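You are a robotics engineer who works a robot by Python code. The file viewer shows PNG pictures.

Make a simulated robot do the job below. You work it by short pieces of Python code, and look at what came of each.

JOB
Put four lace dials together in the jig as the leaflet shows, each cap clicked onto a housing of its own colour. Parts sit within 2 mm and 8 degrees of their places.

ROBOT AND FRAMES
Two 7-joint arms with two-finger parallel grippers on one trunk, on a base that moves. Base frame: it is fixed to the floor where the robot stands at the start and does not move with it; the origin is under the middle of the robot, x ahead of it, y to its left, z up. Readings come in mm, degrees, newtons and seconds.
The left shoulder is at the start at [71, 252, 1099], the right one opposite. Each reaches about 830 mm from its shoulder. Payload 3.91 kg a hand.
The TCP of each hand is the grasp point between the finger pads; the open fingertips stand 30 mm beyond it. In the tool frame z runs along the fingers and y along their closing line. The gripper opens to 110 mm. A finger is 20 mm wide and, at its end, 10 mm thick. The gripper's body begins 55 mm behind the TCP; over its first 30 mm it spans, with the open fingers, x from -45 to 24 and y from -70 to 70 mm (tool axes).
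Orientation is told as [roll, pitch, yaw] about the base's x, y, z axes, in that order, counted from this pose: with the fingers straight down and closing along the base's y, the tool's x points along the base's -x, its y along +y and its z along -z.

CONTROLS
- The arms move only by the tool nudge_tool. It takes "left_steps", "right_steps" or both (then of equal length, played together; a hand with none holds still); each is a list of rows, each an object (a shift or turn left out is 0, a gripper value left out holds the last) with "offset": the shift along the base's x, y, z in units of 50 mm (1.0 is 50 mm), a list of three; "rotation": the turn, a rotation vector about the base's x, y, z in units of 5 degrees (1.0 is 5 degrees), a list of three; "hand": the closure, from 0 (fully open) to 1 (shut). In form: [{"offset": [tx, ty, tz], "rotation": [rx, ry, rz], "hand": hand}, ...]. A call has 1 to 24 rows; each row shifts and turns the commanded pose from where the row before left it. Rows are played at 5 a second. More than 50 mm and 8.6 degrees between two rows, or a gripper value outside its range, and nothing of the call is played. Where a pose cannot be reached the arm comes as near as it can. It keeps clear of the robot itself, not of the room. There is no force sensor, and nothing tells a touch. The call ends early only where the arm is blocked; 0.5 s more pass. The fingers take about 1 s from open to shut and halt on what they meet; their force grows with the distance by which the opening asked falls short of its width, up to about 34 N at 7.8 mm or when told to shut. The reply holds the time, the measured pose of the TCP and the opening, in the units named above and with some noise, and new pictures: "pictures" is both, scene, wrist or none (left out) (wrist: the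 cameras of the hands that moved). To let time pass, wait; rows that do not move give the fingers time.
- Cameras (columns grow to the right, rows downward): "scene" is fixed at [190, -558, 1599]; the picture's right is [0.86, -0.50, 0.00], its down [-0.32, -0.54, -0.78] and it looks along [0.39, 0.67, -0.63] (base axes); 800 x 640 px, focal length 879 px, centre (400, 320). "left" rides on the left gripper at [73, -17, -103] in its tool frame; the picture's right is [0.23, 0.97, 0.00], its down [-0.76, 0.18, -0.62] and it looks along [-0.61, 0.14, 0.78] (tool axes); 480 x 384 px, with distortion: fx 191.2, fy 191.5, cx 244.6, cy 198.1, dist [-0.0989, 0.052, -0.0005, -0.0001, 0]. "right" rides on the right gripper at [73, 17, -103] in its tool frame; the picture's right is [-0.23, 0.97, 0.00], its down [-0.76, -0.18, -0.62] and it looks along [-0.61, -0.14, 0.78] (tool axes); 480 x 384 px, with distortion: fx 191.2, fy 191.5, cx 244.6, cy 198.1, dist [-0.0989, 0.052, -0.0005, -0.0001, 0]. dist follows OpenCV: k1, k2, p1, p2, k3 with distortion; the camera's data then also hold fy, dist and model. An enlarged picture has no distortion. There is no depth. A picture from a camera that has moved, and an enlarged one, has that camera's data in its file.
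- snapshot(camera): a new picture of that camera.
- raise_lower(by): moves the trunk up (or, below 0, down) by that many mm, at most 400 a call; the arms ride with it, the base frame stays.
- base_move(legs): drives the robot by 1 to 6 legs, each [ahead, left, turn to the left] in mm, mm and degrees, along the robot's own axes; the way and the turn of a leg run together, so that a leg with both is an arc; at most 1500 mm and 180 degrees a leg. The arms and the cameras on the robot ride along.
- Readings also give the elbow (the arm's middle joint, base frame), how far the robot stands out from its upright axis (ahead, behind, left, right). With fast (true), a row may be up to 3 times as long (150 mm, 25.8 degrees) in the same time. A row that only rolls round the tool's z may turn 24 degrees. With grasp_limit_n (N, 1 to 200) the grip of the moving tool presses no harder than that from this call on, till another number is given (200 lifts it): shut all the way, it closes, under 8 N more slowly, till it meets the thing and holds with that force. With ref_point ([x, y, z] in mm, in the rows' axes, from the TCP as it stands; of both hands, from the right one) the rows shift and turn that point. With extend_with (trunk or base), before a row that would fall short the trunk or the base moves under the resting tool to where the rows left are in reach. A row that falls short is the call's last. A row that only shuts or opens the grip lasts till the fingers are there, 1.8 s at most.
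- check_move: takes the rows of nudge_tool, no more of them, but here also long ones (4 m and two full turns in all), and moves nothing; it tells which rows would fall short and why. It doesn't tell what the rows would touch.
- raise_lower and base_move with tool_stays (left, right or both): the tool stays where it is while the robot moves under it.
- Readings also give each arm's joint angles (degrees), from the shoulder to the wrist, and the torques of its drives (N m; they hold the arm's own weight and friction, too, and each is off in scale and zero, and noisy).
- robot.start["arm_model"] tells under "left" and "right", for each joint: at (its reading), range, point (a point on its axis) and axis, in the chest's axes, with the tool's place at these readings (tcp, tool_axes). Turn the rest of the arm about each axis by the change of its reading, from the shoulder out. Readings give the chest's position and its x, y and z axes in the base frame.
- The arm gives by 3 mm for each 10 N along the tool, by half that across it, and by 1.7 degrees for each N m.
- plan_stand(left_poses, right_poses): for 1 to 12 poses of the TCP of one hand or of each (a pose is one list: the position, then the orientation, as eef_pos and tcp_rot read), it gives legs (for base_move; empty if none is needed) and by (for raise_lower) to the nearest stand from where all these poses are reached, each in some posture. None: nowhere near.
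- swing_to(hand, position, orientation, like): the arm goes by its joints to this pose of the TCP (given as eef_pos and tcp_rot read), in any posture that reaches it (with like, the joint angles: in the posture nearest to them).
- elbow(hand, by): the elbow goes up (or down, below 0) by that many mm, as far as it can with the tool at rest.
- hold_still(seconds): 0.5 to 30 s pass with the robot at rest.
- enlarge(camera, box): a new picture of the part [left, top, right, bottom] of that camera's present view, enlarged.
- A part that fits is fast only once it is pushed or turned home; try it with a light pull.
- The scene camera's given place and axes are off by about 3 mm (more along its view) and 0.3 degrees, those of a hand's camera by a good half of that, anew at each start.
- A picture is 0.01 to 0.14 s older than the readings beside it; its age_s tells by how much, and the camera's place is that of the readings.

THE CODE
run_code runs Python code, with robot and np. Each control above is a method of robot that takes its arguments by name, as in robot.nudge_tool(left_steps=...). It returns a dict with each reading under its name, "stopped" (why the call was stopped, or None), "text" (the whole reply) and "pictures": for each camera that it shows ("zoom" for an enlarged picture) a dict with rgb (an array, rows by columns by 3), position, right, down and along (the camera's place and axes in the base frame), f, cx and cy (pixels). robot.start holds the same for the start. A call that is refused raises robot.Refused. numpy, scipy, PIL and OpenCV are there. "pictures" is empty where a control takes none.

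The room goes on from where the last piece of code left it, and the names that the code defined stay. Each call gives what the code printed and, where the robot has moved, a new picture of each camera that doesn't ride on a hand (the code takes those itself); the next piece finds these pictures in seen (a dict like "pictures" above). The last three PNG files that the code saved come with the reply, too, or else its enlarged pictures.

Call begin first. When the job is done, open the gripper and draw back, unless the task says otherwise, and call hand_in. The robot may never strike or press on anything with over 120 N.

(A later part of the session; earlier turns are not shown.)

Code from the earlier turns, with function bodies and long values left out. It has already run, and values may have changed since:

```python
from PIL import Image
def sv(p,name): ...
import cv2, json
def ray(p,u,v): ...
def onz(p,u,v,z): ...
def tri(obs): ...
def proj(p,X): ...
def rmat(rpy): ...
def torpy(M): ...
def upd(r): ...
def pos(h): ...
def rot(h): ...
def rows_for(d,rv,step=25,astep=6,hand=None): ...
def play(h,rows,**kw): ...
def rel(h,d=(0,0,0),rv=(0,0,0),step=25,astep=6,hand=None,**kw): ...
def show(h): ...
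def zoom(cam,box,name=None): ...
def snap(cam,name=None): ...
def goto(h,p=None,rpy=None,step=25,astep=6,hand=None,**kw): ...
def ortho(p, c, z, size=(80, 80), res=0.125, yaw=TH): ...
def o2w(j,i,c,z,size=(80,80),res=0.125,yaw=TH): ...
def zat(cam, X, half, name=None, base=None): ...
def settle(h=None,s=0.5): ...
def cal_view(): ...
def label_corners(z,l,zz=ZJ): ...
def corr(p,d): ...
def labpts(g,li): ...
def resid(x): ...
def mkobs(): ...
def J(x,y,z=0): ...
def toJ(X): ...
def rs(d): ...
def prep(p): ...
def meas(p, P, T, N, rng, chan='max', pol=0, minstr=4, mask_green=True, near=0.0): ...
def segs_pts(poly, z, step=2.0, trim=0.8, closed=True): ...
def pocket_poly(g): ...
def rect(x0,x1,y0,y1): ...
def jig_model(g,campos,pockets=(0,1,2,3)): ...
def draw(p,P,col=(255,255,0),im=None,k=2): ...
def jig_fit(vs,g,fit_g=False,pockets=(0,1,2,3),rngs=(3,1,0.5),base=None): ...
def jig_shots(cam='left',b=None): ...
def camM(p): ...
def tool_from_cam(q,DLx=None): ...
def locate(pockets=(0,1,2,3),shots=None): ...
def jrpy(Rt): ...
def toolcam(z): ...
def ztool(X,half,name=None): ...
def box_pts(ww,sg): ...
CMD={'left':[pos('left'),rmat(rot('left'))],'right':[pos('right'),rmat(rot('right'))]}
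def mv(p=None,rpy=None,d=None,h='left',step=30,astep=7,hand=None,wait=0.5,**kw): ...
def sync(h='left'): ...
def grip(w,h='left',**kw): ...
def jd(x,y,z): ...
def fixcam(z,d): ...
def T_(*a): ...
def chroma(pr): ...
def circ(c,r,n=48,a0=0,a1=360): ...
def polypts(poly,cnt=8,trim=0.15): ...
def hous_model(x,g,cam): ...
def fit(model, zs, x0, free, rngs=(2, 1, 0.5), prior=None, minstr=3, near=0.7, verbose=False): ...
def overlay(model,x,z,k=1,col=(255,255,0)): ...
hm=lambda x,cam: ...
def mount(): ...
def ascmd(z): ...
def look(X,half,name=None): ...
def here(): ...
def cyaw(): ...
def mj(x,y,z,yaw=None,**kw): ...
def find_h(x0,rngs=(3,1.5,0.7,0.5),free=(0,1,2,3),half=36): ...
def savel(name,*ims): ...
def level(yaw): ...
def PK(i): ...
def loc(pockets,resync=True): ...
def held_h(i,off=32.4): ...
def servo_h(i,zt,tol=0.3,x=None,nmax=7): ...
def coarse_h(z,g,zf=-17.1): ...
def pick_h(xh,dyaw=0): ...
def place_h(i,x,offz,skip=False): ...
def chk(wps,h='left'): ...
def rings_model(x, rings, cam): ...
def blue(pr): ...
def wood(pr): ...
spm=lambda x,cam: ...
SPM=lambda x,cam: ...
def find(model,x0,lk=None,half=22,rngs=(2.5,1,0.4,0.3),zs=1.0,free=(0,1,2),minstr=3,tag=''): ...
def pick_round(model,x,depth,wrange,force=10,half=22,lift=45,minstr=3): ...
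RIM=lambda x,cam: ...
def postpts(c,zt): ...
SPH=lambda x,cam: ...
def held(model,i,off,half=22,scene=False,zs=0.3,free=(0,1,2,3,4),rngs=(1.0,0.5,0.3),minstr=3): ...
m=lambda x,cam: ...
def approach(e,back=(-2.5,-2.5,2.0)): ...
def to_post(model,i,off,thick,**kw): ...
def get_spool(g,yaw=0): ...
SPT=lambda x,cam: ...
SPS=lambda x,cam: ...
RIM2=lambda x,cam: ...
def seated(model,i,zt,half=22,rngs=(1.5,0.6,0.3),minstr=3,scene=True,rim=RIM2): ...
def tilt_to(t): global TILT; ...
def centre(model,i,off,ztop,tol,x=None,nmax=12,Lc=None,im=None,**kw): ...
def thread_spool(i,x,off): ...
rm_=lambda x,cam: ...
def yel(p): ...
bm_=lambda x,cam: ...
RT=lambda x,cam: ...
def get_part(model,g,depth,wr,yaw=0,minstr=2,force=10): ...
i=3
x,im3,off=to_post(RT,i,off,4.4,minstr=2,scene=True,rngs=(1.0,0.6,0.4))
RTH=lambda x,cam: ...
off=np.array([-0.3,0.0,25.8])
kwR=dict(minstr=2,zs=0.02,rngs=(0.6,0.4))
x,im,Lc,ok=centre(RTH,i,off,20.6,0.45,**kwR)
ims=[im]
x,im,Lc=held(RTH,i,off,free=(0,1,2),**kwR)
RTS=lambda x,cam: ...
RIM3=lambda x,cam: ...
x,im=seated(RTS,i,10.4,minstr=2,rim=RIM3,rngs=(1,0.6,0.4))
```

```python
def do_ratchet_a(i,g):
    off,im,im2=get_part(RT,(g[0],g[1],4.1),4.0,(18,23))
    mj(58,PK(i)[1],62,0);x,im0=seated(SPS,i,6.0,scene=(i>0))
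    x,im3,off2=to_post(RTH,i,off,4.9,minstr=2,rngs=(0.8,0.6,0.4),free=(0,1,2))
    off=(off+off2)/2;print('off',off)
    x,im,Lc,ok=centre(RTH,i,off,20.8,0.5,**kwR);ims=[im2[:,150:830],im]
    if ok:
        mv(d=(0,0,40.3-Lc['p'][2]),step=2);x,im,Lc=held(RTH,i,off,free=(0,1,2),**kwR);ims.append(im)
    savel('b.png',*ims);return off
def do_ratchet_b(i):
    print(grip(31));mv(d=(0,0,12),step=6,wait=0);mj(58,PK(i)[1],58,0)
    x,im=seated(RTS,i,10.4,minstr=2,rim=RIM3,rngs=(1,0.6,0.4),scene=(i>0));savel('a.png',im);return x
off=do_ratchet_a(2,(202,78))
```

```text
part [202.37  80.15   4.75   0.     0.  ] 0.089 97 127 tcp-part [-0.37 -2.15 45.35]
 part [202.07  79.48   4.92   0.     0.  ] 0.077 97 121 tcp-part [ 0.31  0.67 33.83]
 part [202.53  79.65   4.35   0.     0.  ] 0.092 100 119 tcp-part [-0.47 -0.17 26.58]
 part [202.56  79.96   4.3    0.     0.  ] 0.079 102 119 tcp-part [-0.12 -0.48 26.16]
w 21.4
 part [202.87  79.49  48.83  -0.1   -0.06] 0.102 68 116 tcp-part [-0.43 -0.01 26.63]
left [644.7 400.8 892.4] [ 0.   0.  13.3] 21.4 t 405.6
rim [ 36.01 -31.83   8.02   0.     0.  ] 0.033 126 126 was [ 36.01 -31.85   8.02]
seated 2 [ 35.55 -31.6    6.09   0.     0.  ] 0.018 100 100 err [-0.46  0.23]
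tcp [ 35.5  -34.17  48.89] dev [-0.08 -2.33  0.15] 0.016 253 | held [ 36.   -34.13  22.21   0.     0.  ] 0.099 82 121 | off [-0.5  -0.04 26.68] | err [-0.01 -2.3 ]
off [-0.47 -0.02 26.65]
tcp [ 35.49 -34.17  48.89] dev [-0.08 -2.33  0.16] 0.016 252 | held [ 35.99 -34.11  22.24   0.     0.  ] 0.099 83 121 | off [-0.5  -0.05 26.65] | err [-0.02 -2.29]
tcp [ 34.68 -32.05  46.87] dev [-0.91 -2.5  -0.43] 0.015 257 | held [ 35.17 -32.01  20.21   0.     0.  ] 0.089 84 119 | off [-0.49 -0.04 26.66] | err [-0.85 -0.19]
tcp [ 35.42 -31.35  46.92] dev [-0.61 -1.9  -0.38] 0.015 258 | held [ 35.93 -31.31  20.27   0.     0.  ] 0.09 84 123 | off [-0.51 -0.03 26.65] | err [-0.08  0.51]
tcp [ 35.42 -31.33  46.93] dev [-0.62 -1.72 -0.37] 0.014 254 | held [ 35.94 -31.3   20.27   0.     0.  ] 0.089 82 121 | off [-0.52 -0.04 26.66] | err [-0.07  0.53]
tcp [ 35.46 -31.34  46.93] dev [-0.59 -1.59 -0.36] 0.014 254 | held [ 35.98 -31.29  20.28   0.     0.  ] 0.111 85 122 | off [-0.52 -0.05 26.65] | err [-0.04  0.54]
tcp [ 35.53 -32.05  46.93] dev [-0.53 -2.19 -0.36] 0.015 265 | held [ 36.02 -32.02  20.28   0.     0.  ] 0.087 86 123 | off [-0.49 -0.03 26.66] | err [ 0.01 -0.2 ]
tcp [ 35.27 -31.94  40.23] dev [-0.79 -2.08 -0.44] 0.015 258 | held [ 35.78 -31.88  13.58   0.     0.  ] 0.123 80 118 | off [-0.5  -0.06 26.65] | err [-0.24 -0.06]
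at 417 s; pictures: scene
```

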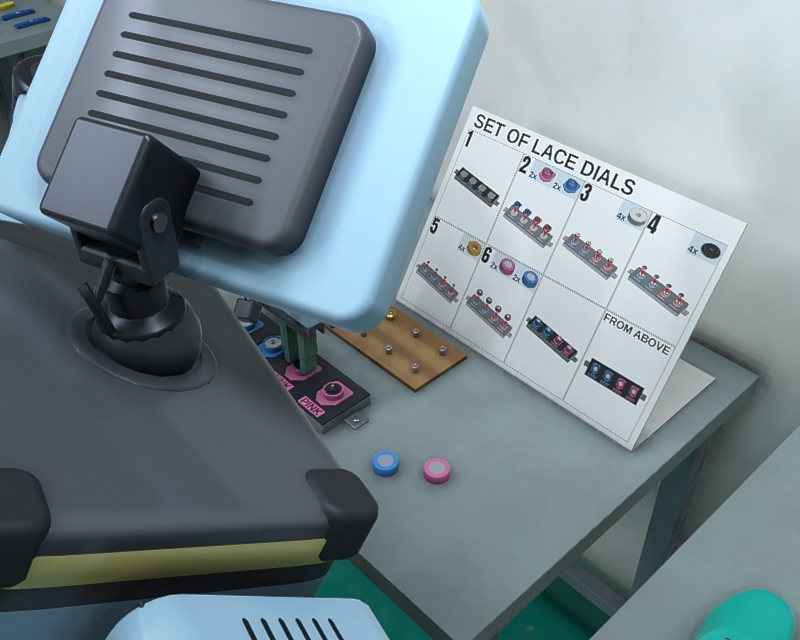

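View /workdir/runs/start0/b.png

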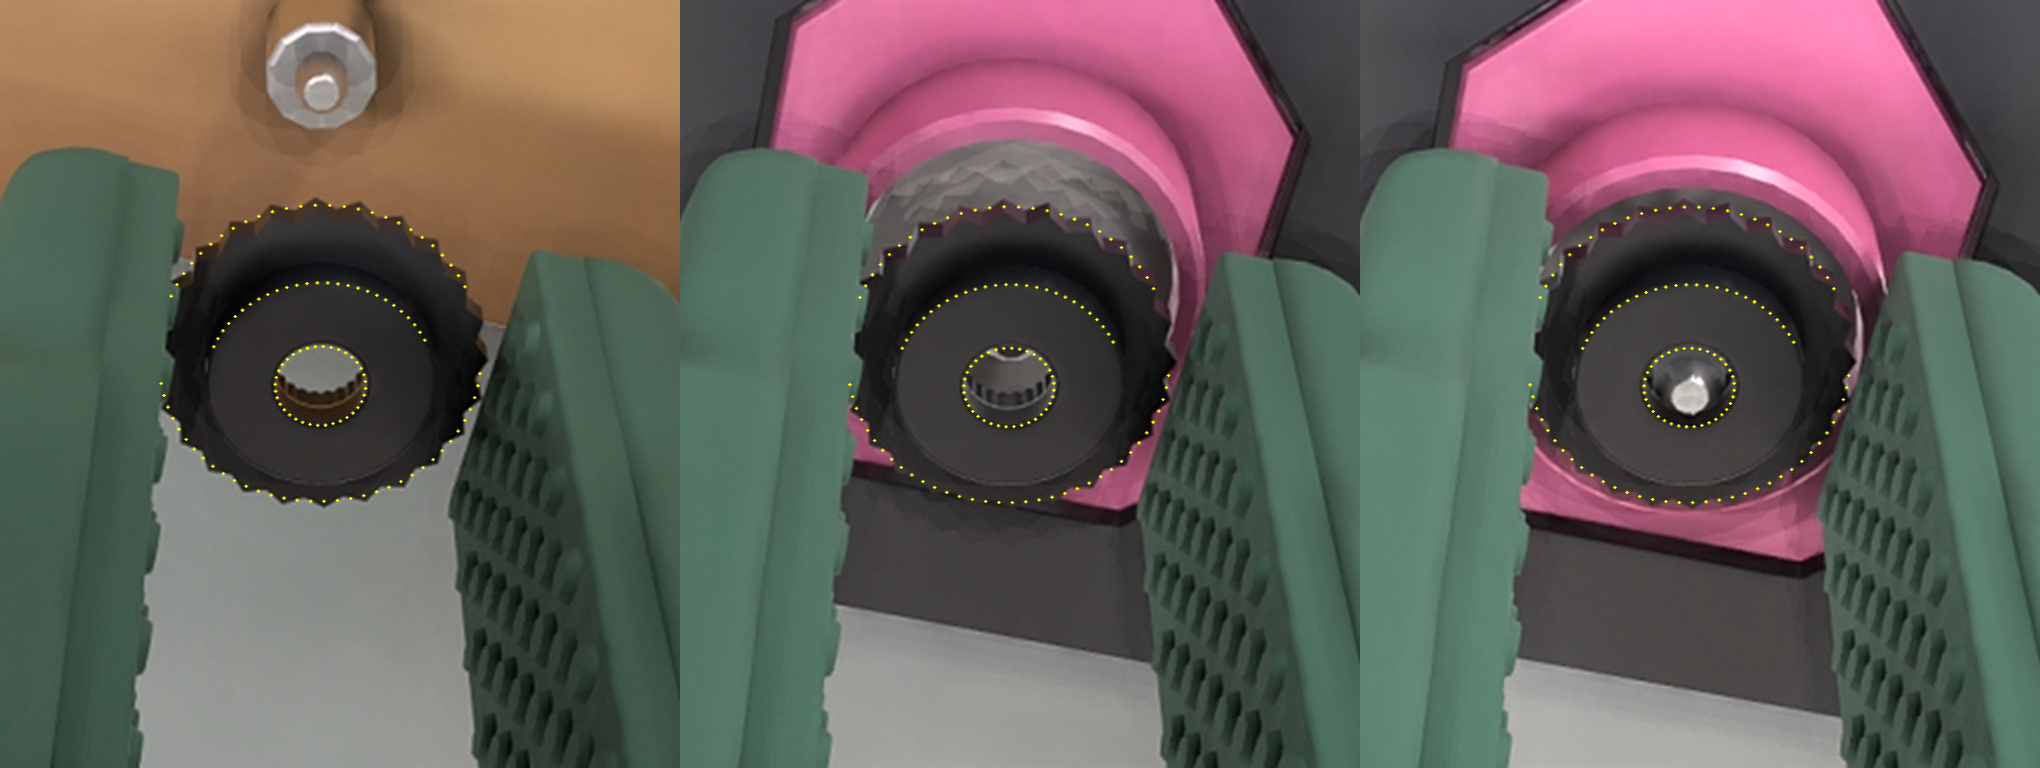

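```python
def savel(name,*ims):
    h=max(i.shape[0] for i in ims)
    a=np.hstack([np.pad(i,((0,h-i.shape[0]),(0,0),(0,0))) for i in ims])
    if a.shape[1]>1500: a=cv2.resize(a,None,fx=1500/a.shape[1],fy=1500/a.shape[1],interpolation=cv2.INTER_AREA)
    Image.fromarray(a).save(name)
CMD['left'][0]+=jd(-0.5,-1.7,-0.2)
x=do_ratchet_b(2);assert abs(x[2]-10.4)<0.8
off=do_ratchet_a(1,(202,130))
```

```text
31.6
rim [ 36.04 -31.84   8.02   0.     0.  ] 0.024 144 144 was [ 36.01 -31.83   8.02]
seated 2 [ 35.58 -31.96  10.18   0.     0.  ] 0.129 106 177 err [-0.47 -0.12]
 part [201.62 130.02   4.39   0.     0.  ] 0.122 72 124 tcp-part [ 0.38 -0.02 45.71]
 part [201.7 129.4   4.3   0.    0. ] 0.129 86 126 tcp-part [-0.08  0.62 34.09]
 part [201.07 130.66   4.91   0.     0.  ] 0.105 89 124 tcp-part [ 0.63 -1.26 25.39]
 part [200.72 130.28   5.13   0.     0.  ] 0.104 88 116 tcp-part [ 0.47  0.13 25.66]
w 21.4
 part [201.26 130.49  49.18   0.38  -0.42] 0.102 72 119 tcp-part [-0.06 -0.07 26.61]
left [631.4 451.9 892.9] [ 0.1  0.  13.4] 21.4 t 433.0
rim [36.21 31.39  8.02  0.    0.  ] 0.036 126 126 was [36.2  31.35  8.02]
seated 1 [36.18 31.34  6.05  0.    0.  ] 0.019 98 99 err [-0.03 -0.05]
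tcp [36.63 30.68 48.35] dev [ 0.48 -0.63 -0.36] 0.011 244 | held [36.57 30.66 22.05  0.    0.  ] 0.095 87 123 | off [ 0.07  0.02 26.3 ] | err [ 0.35 -0.72]
off [ 0.   -0.03 26.45]
tcp [36.63 30.68 48.35] dev [ 0.48 -0.63 -0.35] 0.012 244 | held [36.62 30.71 21.9   0.    0.  ] 0.096 88 122 | off [ 0.01 -0.03 26.45] | err [ 0.41 -0.68]
tcp [35.87 31.38 47.34] dev [ 0.13 -0.61 -0.27] 0.011 251 | held [35.92 31.38 20.89  0.    0.  ] 0.087 87 123 | off [-0.05  0.01 26.45] | err [-0.29 -0.01]
tcp [35.85 31.34 40.  ] dev [ 0.1  -0.65 -0.57] 0.011 255 | held [35.87 31.36 13.55  0.    0.  ] 0.103 76 110 | off [-0.02 -0.01 26.45] | err [-0.35 -0.03]
at 441 s; pictures: scene, a.png, b.png
```

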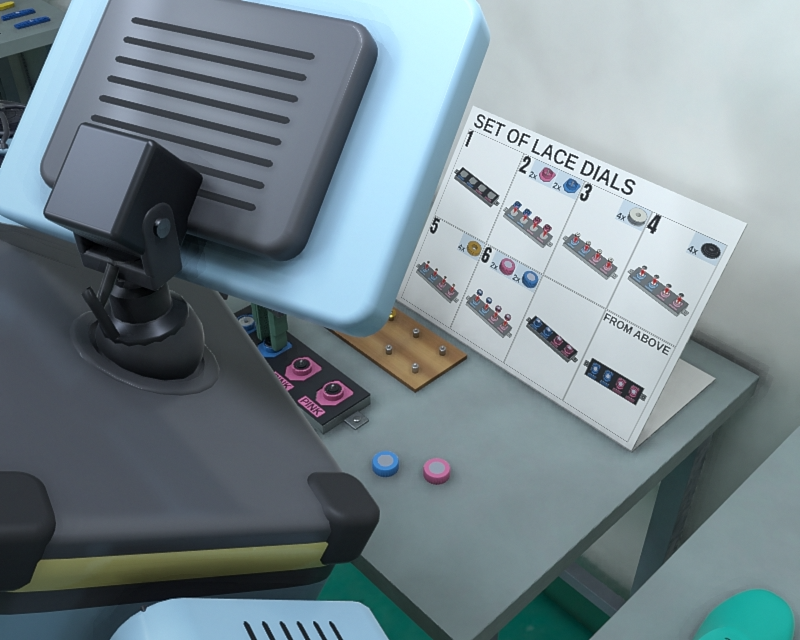

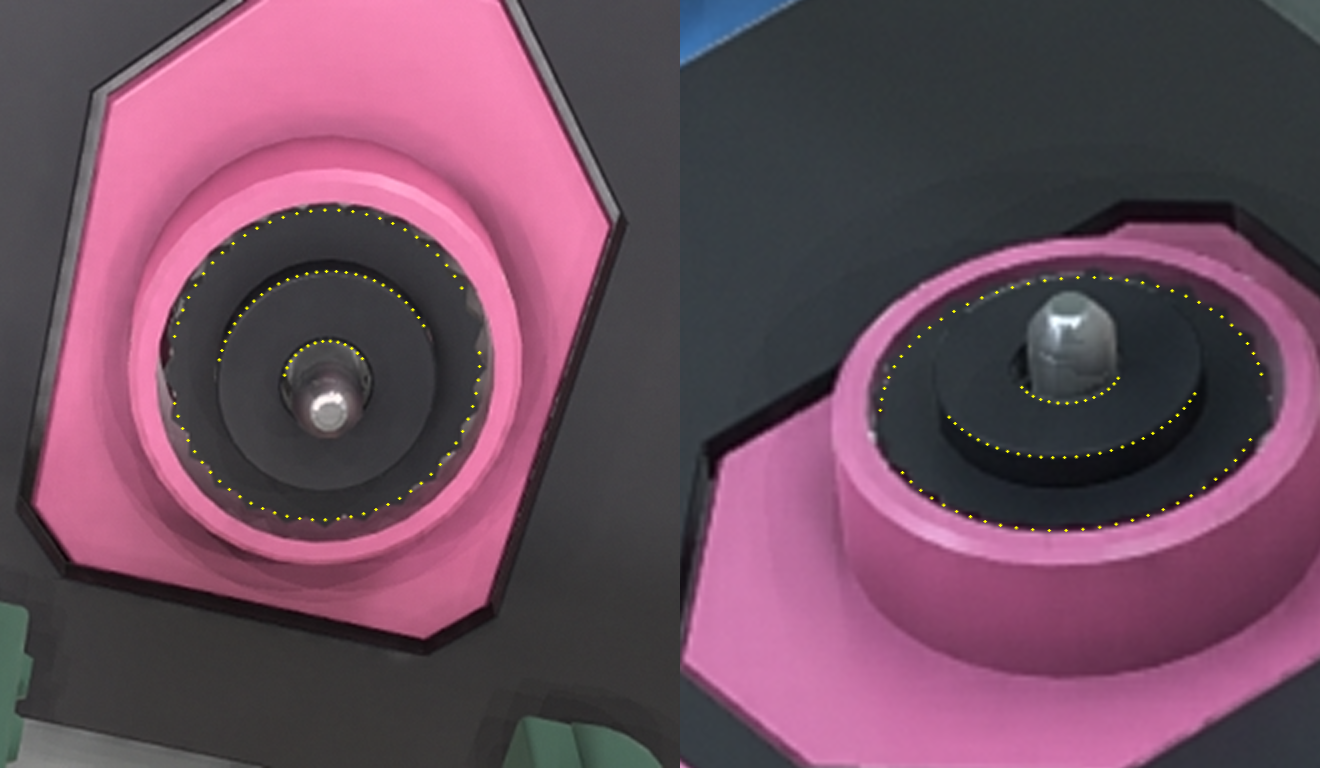

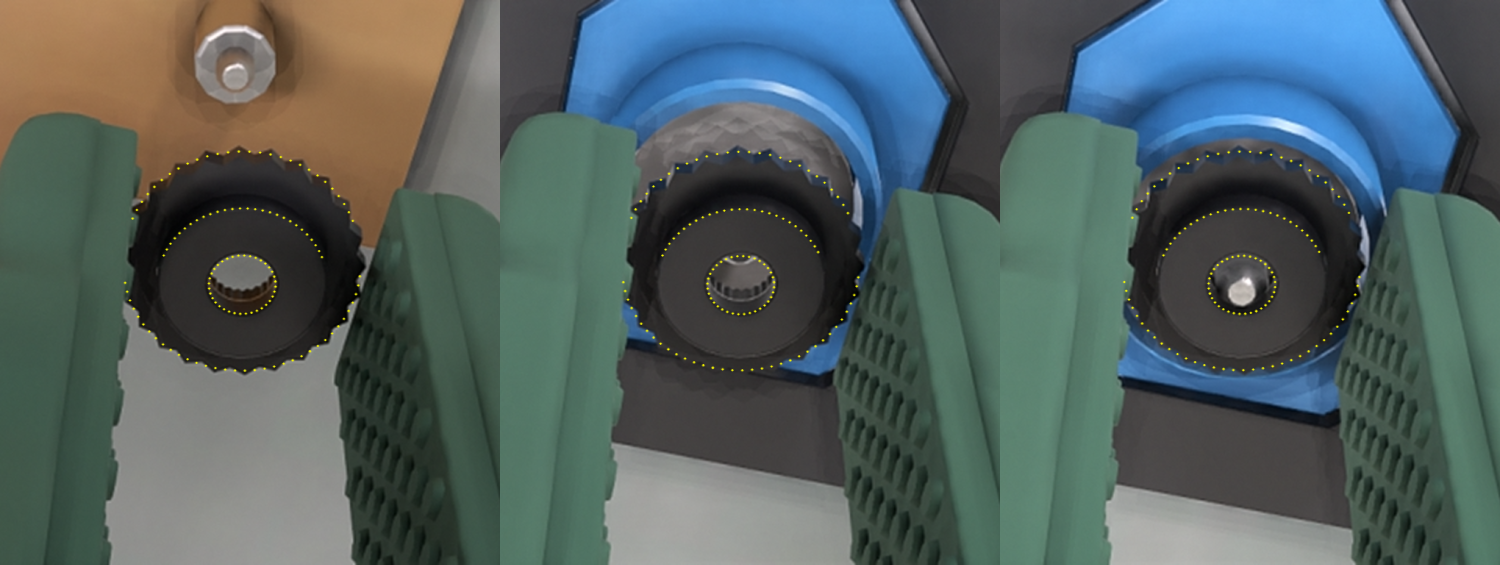

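```python
x=do_ratchet_b(1);assert abs(x[2]-10.4)<0.8
off=do_ratchet_a(0,(150,130))
```

```text
31.6
rim [36.25 31.38  8.02  0.    0.  ] 0.023 143 144 was [36.21 31.39  8.02]
seated 1 [35.7  31.35 10.22  0.    0.  ] 0.118 105 182 err [-0.55 -0.02]
 part [149.36 130.95   4.35   0.     0.  ] 0.092 97 125 tcp-part [ 0.64 -0.95 45.75]
 part [149.77 130.88   4.13   0.     0.  ] 0.095 99 123 tcp-part [-0.4   0.06 34.22]
 part [149.55 130.41   4.01   0.     0.  ] 0.077 102 124 tcp-part [ 0.21  0.48 26.11]
w 21.8
 part [149.26 130.76  49.69   0.26   1.13] 0.089 85 111 tcp-part [ 0.51  0.12 25.44]
left [581.  440.2 891.5] [ 0.1  0.  13.4] 21.8 t 455.6
rim [36.24 95.41  8.02  0.    0.  ] 0.018 64 64 was [36.23 95.38  8.02]
seated 0 [36.8  95.09  5.79  0.    0.  ] 0.018 50 50 err [ 0.56 -0.31]
tcp [37.48 94.72 46.81] dev [ 0.73 -0.81 -0.73] 0.007 182 | held [37.5  94.78 20.1   0.    0.  ] 0.095 88 122 | off [-0.02 -0.06 26.71] | err [ 1.26 -0.62]
off [ 0.24  0.03 26.07]
tcp [37.48 94.72 46.81] dev [ 0.73 -0.81 -0.73] 0.009 182 | held [37.17 94.68 20.73  0.    0.  ] 0.104 88 122 | off [ 0.31  0.04 26.08] | err [ 0.93 -0.73]
tcp [36.01 94.68 46.79] dev [ 0.19 -1.57 -0.75] 0.009 182 | held [35.73 94.62 20.71  0.    0.  ] 0.095 88 120 | off [ 0.28  0.06 26.08] | err [-0.51 -0.78]
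tcp [36.44 95.22 46.8 ] dev [ 0.38 -1.43 -0.74] 0.009 183 | held [36.08 95.07 20.72  0.    0.  ] 0.115 93 123 | off [ 0.36  0.15 26.07] | err [-0.16 -0.33]
tcp [36.7  95.22 39.98] dev [ 0.63 -1.43 -1.06] 0.011 182 | held [36.45 95.03 13.92  0.    0.  ] 0.123 78 119 | off [ 0.25  0.19 26.07] | err [ 0.2  -0.37]
at 464 s; pictures: scene, a.png, b.png
```

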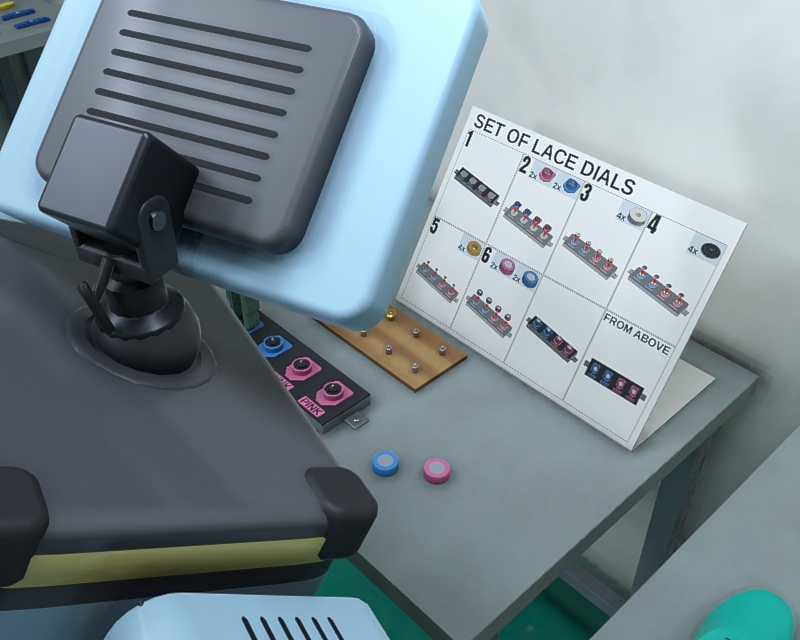

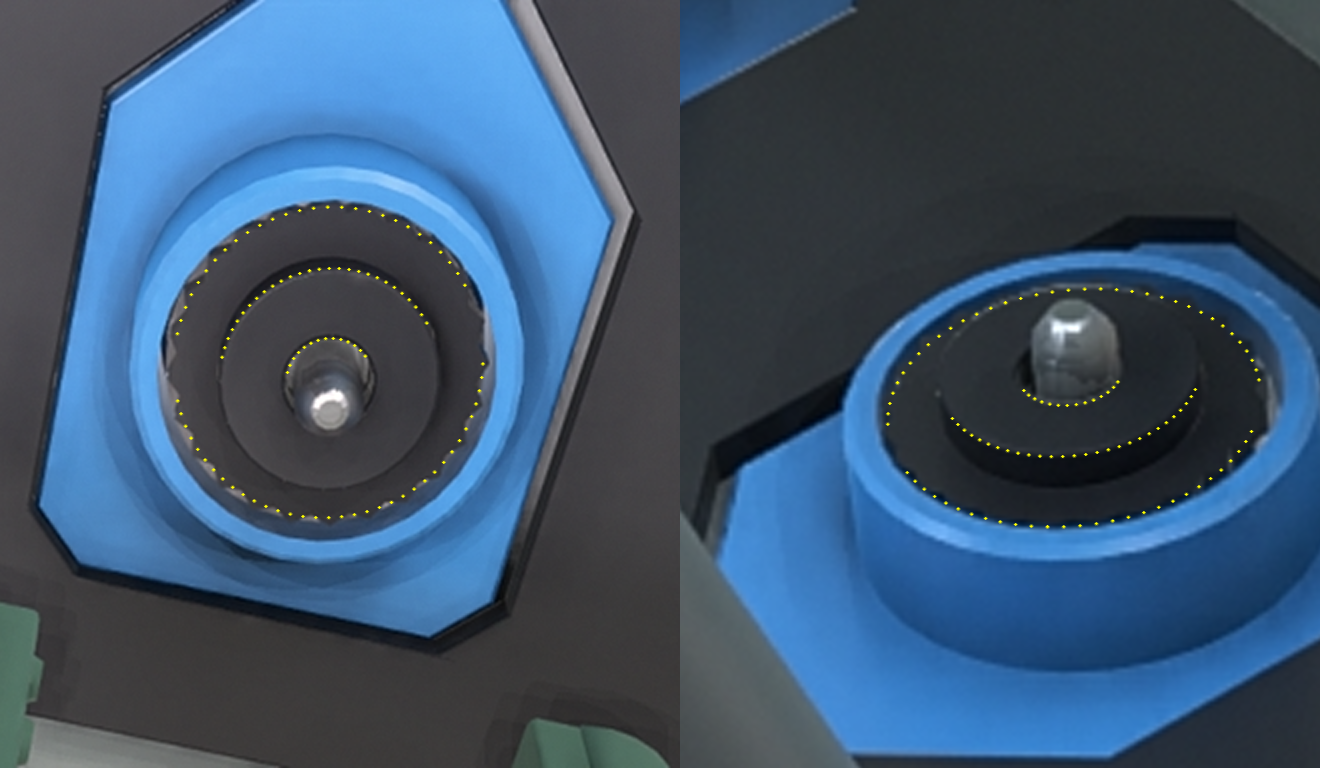

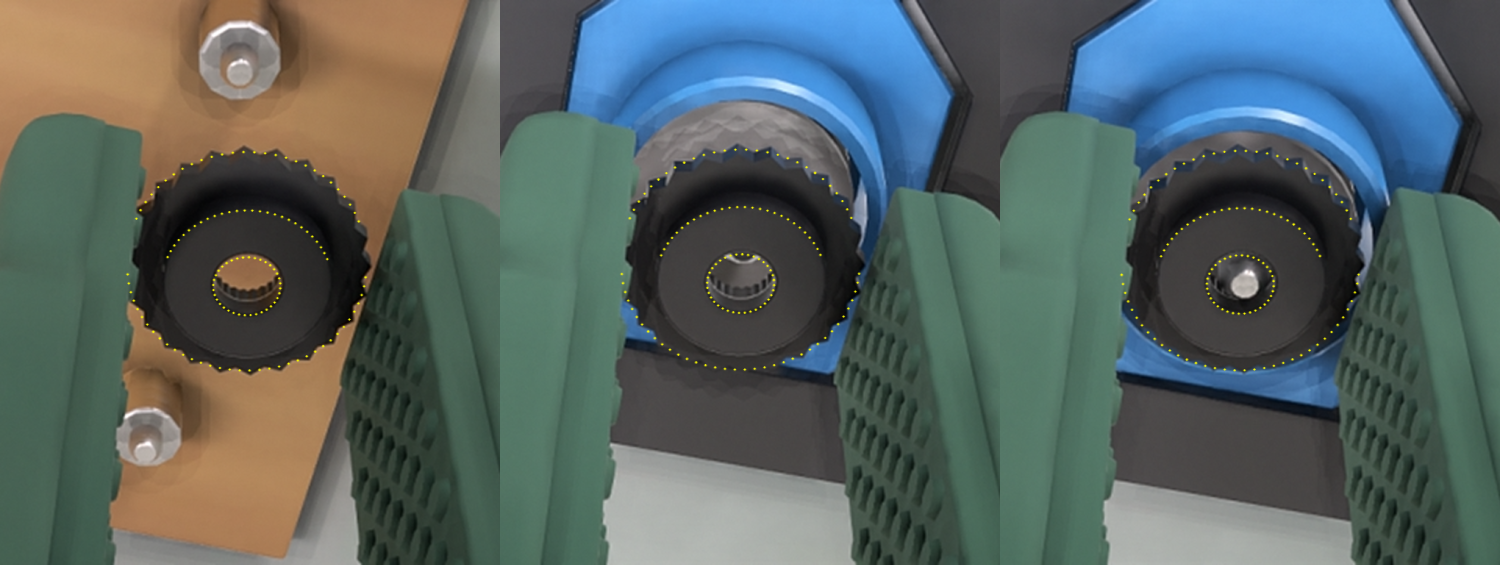

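```python
x=do_ratchet_b(0);assert abs(x[2]-10.4)<0.9
BR=lambda x,cam:rings_model(x,[(7.15,0,'far',yel,-1),(2.93,0,'all','rgb',0),(7.15,-3.48,'near',yel,-1)],cam)
grip(24)
off,im,im2=get_part(BR,(150,26,2.9),2.5,(11.5,15),minstr=3,force=8)
i=3
mj(58,PK(i)[1],62,0);x,im0=seated(RTS,i,10.4,minstr=2,rim=RIM3,rngs=(1,0.6,0.4))
x,im3,off2=to_post(BR,i,off,3.6,scene=True,rngs=(1.0,0.6,0.4));savel('b.png',im[:,150:830],im3)
```

```text
31.4
rim [36.27 95.36  8.02  0.    0.  ] 0.017 72 72 was [36.24 95.41  8.02]
seated 0 [31.87 93.85 23.92  0.    0.  ] 0.029 68 93 err [-4.4  -1.52]
Traceback (most recent call last):
  File "code68", line 2, in <module>
    x=do_ratchet_b(0);assert abs(x[2]-10.4)<0.9
                             ^^^^^^^^^^^^^^^^^^
AssertionError
at 468 s; pictures: scene, a.png
```

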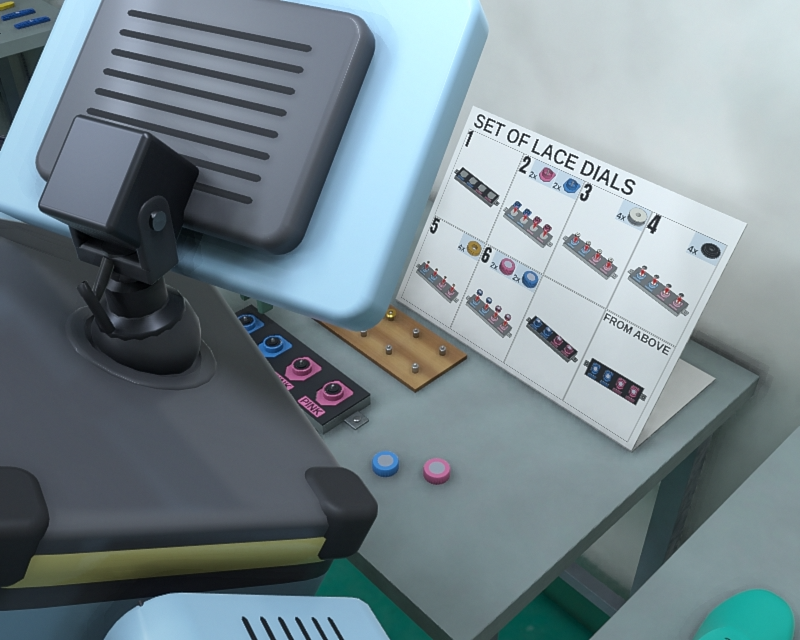

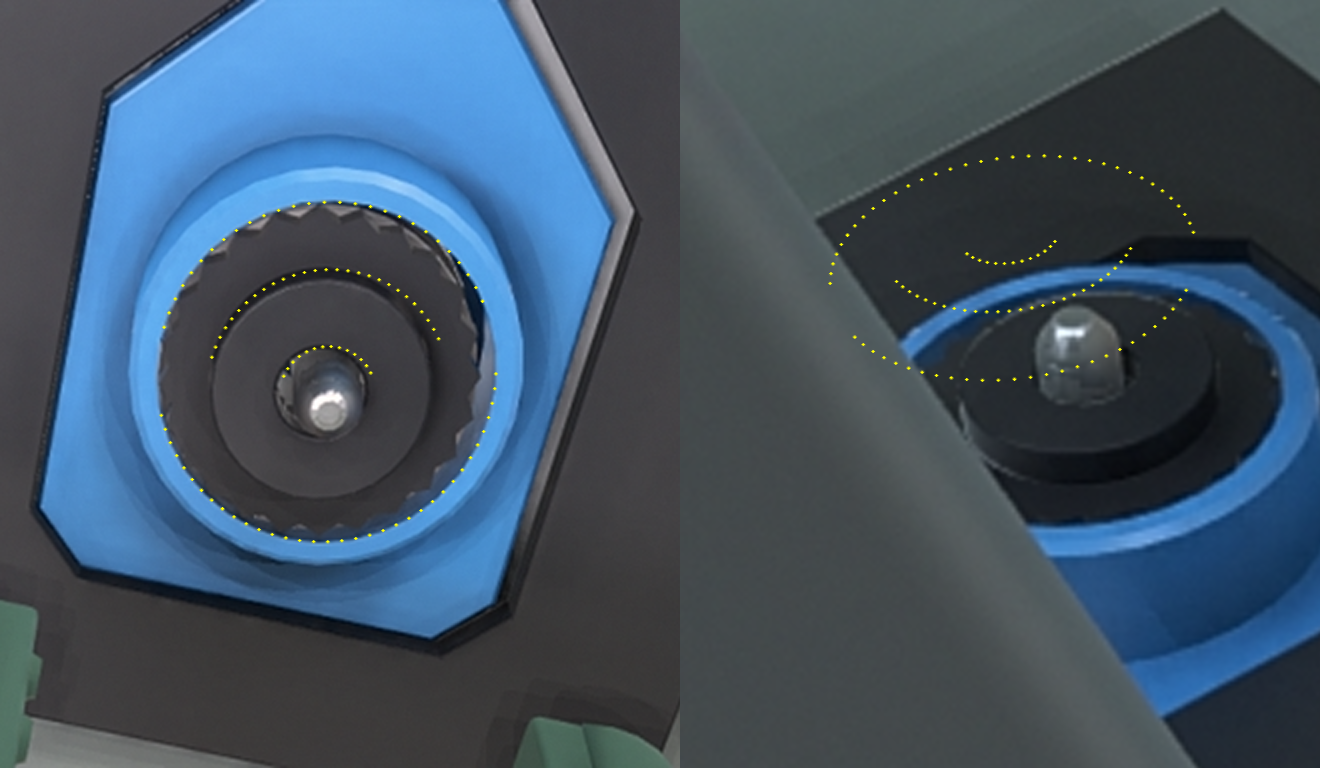

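```python
RTS=lambda x,cam:rings_model(x,[(7.42,0,'near','grey',-1),(2.92,0,'near','grey',1)],cam)
x,im0=seated(RTS,0,10.3,minstr=1.5,rim=None,rngs=(0.8,0.5,0.3));savel('a.png',im0);assert abs(x[2]-10.3)<0.6
BR=lambda x,cam:rings_model(x,[(7.15,0,'far',yel,-1),(2.93,0,'all','rgb',0),(7.15,-3.48,'near',yel,-1)],cam)
grip(24)
off,im,im2=get_part(BR,(150,26,2.9),2.5,(11.5,15),minstr=3,force=8)
i=3
mj(58,PK(i)[1],62,0);x,im0=seated(RTS,i,10.3,minstr=1.5,rim=RIM3,rngs=(0.8,0.5,0.3))
x,im3,off2=to_post(BR,i,off,3.6,scene=True,rngs=(1.0,0.6,0.4));savel('b.png',im[:,150:830],im3)
```

```text
seated 0 [36.39 95.06 10.28  0.    0.  ] 0.068 54 71 err [ 0.13 -0.3 ]
 part [149.76  26.49   3.63   0.     0.  ] 0.015 99 99 tcp-part [ 0.24 -0.49 45.27]
 part [149.48  25.72   4.09   0.     0.  ] 0.017 100 100 tcp-part [ 0.28  0.77 33.54]
 part [149.34  26.49   4.36   0.     0.  ] 0.015 99 99 tcp-part [ 0.14 -0.77 27.23]
 part [148.63  26.4    4.24   0.     0.  ] 0.012 99 99 tcp-part [ 0.85 -0.06 27.35]
w 14.1
 part [148.96  26.26  48.97  -0.74  -0.85] 0.029 65 76 tcp-part [ 0.52  0.08 27.62]
left [605.3 339.1 894.3] [-0.2  0.4 13.5] 14.1 t 482.6
rim [ 35.72 -96.7    8.02   0.     0.  ] 0.032 140 144 was [ 35.69 -96.76   8.02]
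seated 3 [ 36.14 -96.51  10.27   0.     0.  ] 0.037 60 74 err [0.41 0.19]
tcp [ 36.85 -97.86  48.26] dev [ 0.61 -1.24 -0.16] 0.016 260 | held [ 36.72 -97.69  20.33  -1.33  -2.16] 0.031 107 112 | off [ 0.14 -0.17 27.93] | err [ 0.99 -0.98]
at 488 s; pictures: scene, a.png, b.png
```

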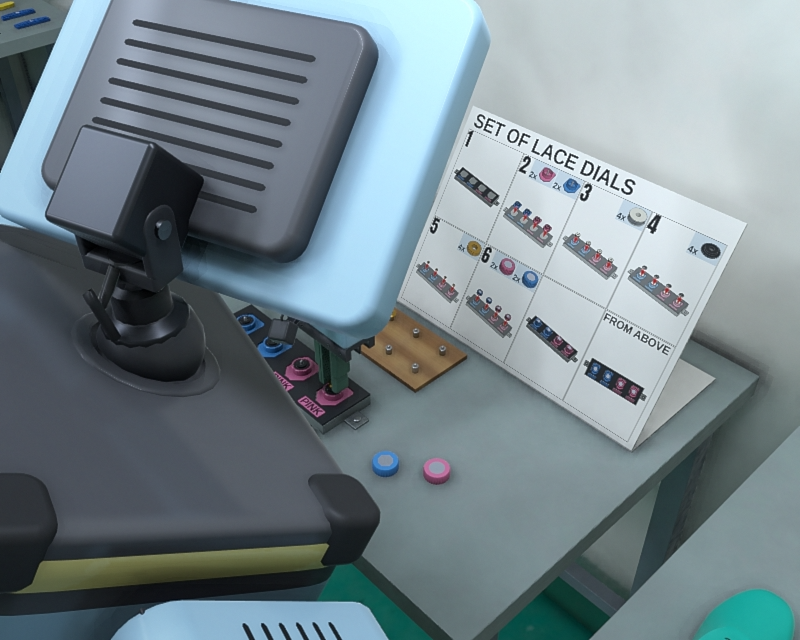

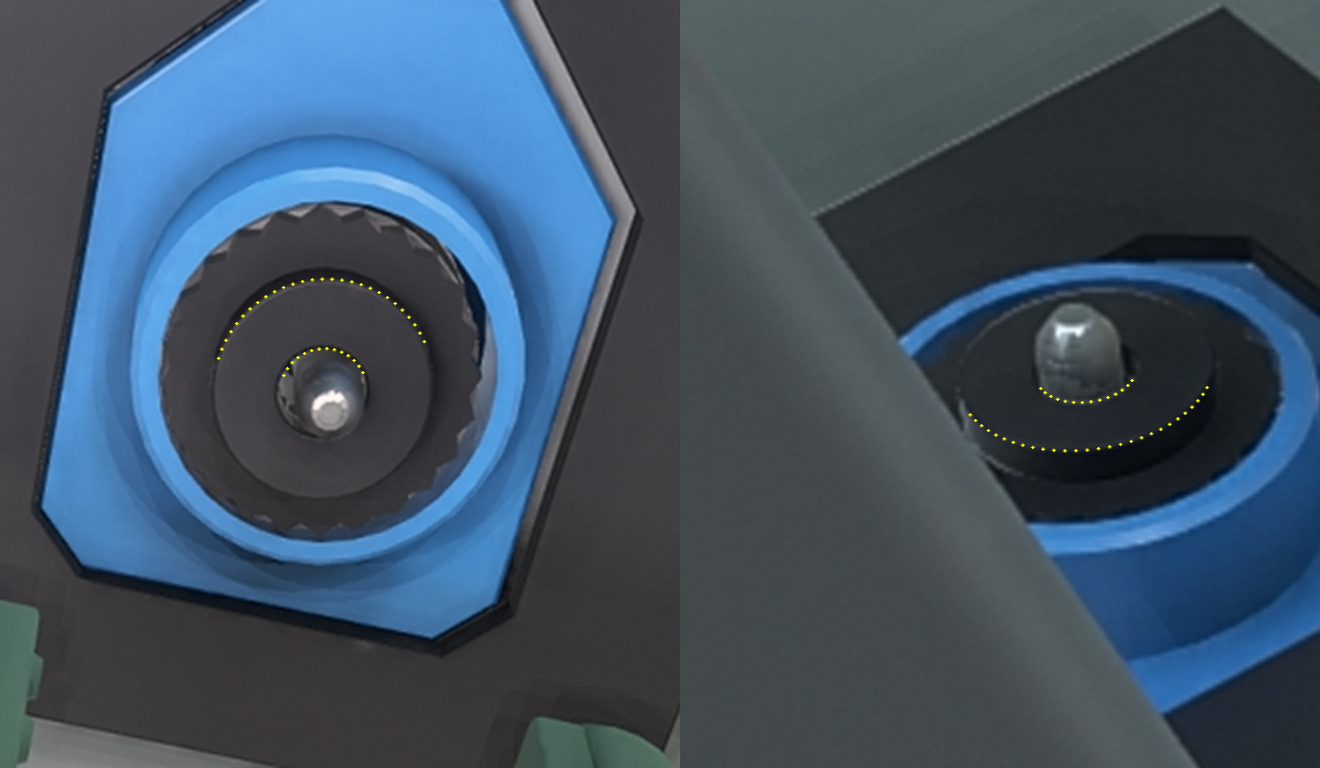

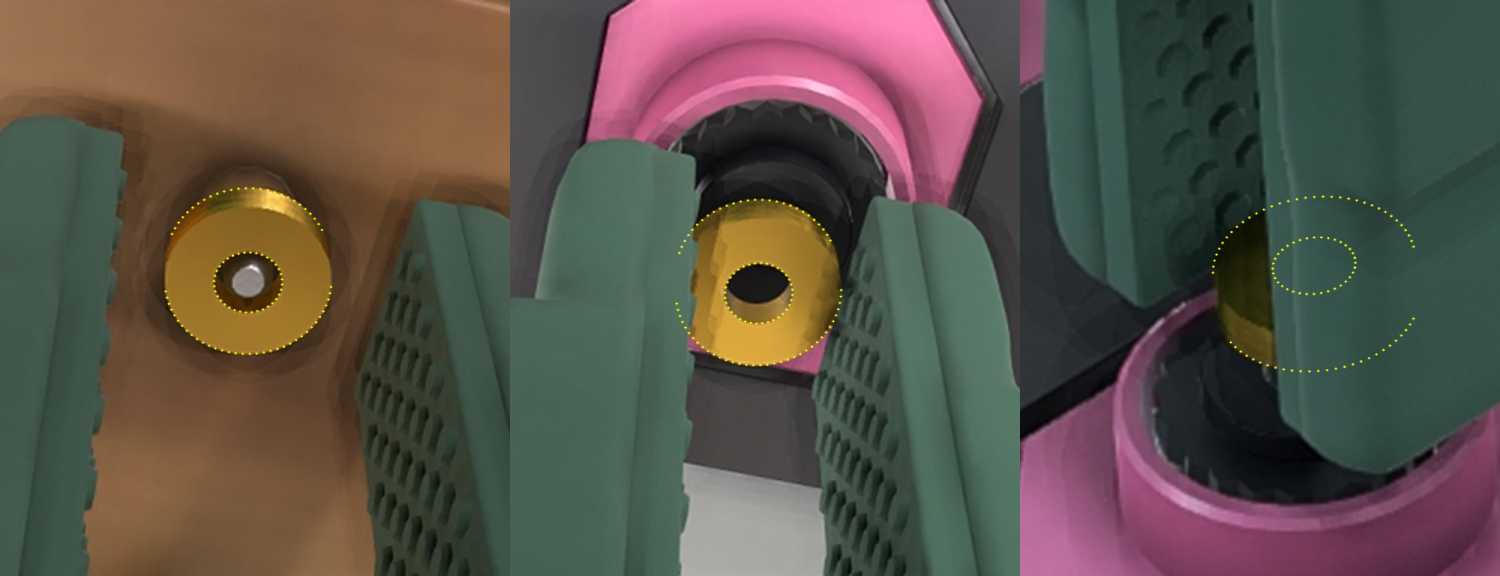

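```python
kwB=dict(zs=0.02,rngs=(0.6,0.4))
def brass_down(i,off):
    x,im,Lc,ok=centre(BR,i,off,19.6,0.5,**kwB);ims=[im]
    if ok:
        mv(d=(0,0,42.4-Lc['p'][2]),step=2);x,im,Lc=held(BR,i,off,free=(0,1,2),**kwB);ims.append(im)
    return ims
off=off2.copy()
savel('a.png',*brass_down(i,off))
```

```text
tcp [ 36.86 -97.86  48.26] dev [ 0.61 -1.24 -0.16] 0.016 260 | held [ 36.76 -97.73  20.34   0.     0.  ] 0.045 85 85 | off [ 0.1  -0.13 27.92] | err [ 1.03 -1.02]
tcp [ 36.09 -97.16  47.3 ] dev [ 0.88 -1.56 -0.38] 0.016 262 | held [ 35.99 -97.03  19.38   0.     0.  ] 0.043 81 83 | off [ 0.11 -0.13 27.92] | err [ 0.26 -0.32]
tcp [ 36.27 -97.25  42.31] dev [ 1.06 -1.65 -0.47] 0.02 256 | held [ 36.16 -97.11  14.39   0.     0.  ] 0.048 83 83 | off [ 0.11 -0.14 27.92] | err [ 0.43 -0.4 ]
at 490 s; pictures: scene, a.png
```

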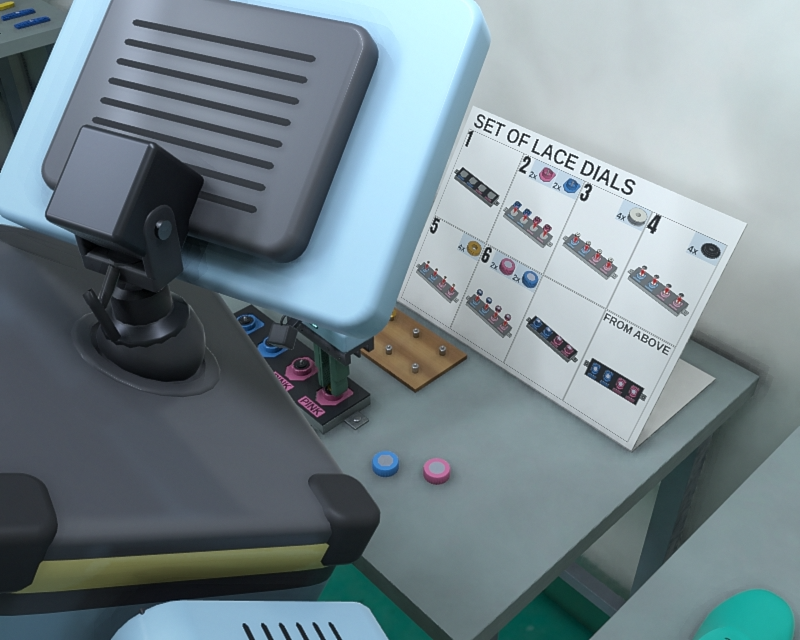

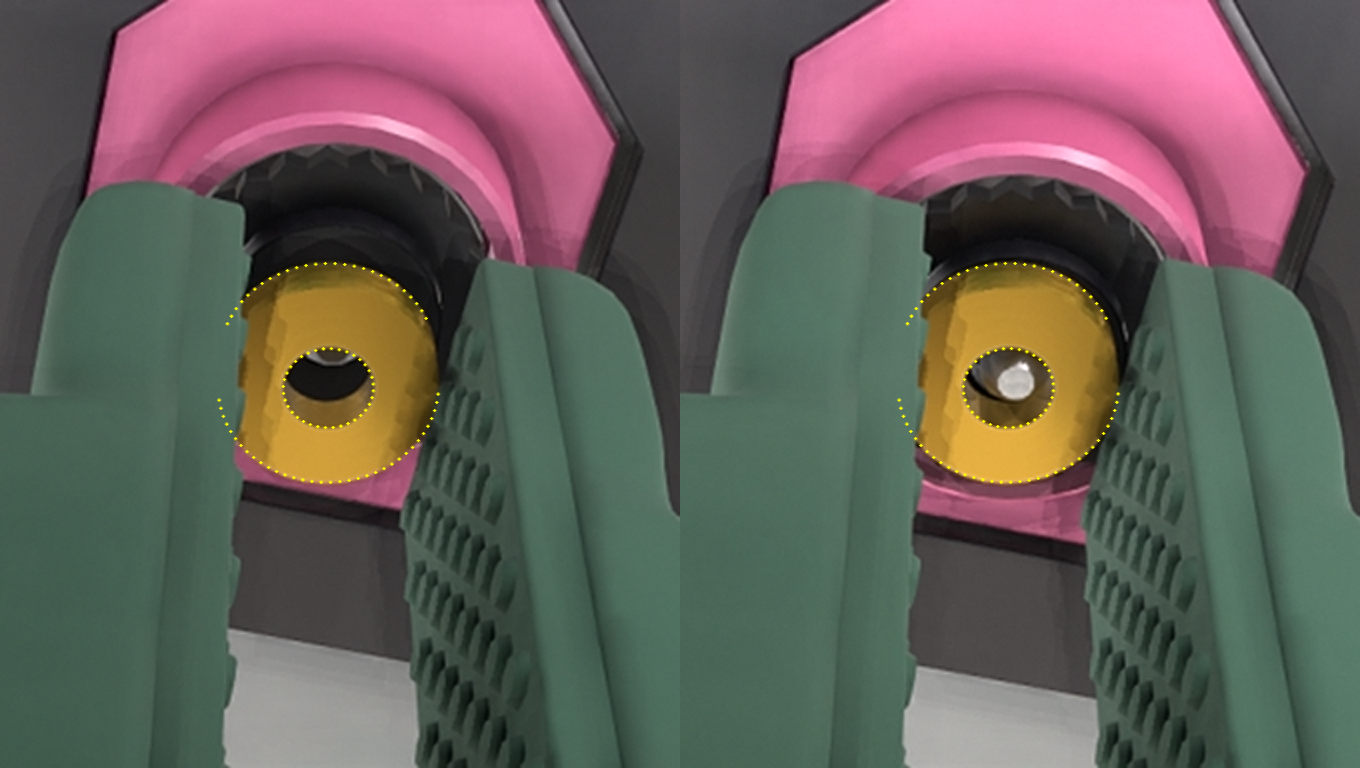

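```python
BRS=lambda x,cam:rings_model(x,[(7.15,0,'far',yel,-1),(2.93,0,'near',yel,1),(7.15,-3.48,'near',yel,-1)],cam)
RIM4=lambda x,cam:rings_model(x,[(11.52,0,'near',chroma,1),(11.52,0,'far',lambda p:p[...,2],1)],cam)
def brass_b(i):
    print(grip(24));mv(d=(0,0,12),step=6,wait=0);mj(58,PK(i)[1],60,0)
    x,im=seated(BRS,i,13.6,rim=RIM4,rngs=(1,0.6,0.3));savel('a.png',im);return x
def brass_a(i,g):
    off,im,im2=get_part(BR,(g[0],g[1],3.3),2.5,(11.5,15),minstr=3,force=8)
    mj(58,PK(i)[1],62,0);x,im0=seated(RTS,i,10.3,minstr=1.5,rim=RIM3,rngs=(0.8,0.5,0.3),scene=(i>0))
    x,im3,off2=to_post(BR,i,off,3.6,rngs=(1.0,0.6,0.4),scene=(i>0))
    off=off2 if i>0 else (off+off2)/2
    savel('b.png',im2[:,150:830],*brass_down(i,off))
CMD['left'][0]+=jd(0.5,-1.2,-0.3)
x=brass_b(3);assert abs(x[2]-13.6)<0.7
brass_a(2,(202,-26))
```

```text
23.9
rim [ 35.72 -96.68   8.02   0.     0.  ] 0.037 112 118 was [ 35.72 -96.7    8.02]
seated 3 [ 36.12 -97.16  13.89   0.     0.  ] 0.043 153 154 err [ 0.4  -0.49]
 part [200.76 -26.3    3.11   0.     0.  ] 0.014 99 99 tcp-part [ 1.24  0.3  46.19]
 part [200.61 -26.23   3.04   0.     0.  ] 0.014 99 99 tcp-part [ 0.15 -0.07 34.07]
 part [200.9  -26.76   2.87   0.     0.  ] 0.013 100 100 tcp-part [-0.29  0.53 27.67]
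w 13.7
 part [201.09 -26.34  47.55   0.04  -0.4 ] 0.025 73 75 tcp-part [-0.48  0.12 28.  ]
left [666.5 299.6 893.5] [ 0.  -0.3 13.6] 13.7 t 504.8
rim [ 36.06 -31.77   8.02   0.     0.  ] 0.035 143 144 was [ 36.04 -31.84   8.02]
seated 2 [ 35.54 -31.85  10.31   0.     0.  ] 0.076 62 81 err [-0.52 -0.08]
tcp [ 35.59 -31.47  49.3 ] dev [0.01 0.19 0.51] 0.014 254 | held [ 36.   -31.51  20.82   0.02  -1.01] 0.034 104 109 | off [-0.41  0.04 28.48] | err [-0.06  0.26]
tcp [ 35.59 -31.47  49.3 ] dev [0.01 0.19 0.51] 0.014 254 | held [ 36.04 -31.51  20.83   0.     0.  ] 0.035 82 83 | off [-0.45  0.04 28.48] | err [-0.02  0.26]
tcp [ 35.59 -31.53  47.78] dev [-0.02  0.39  0.21] 0.014 253 | held [ 36.03 -31.57  19.3    0.     0.  ] 0.029 82 83 | off [-0.44  0.04 28.48] | err [-0.04  0.21]
tcp [ 35.57 -31.72  42.49] dev [-0.04  0.2   0.3 ] 0.014 259 | held [ 36.02 -31.76  14.02   0.     0.  ] 0.036 83 83 | off [-0.45  0.04 28.47] | err [-0.04  0.01]
at 513 s; pictures: scene, a.png, b.png
```

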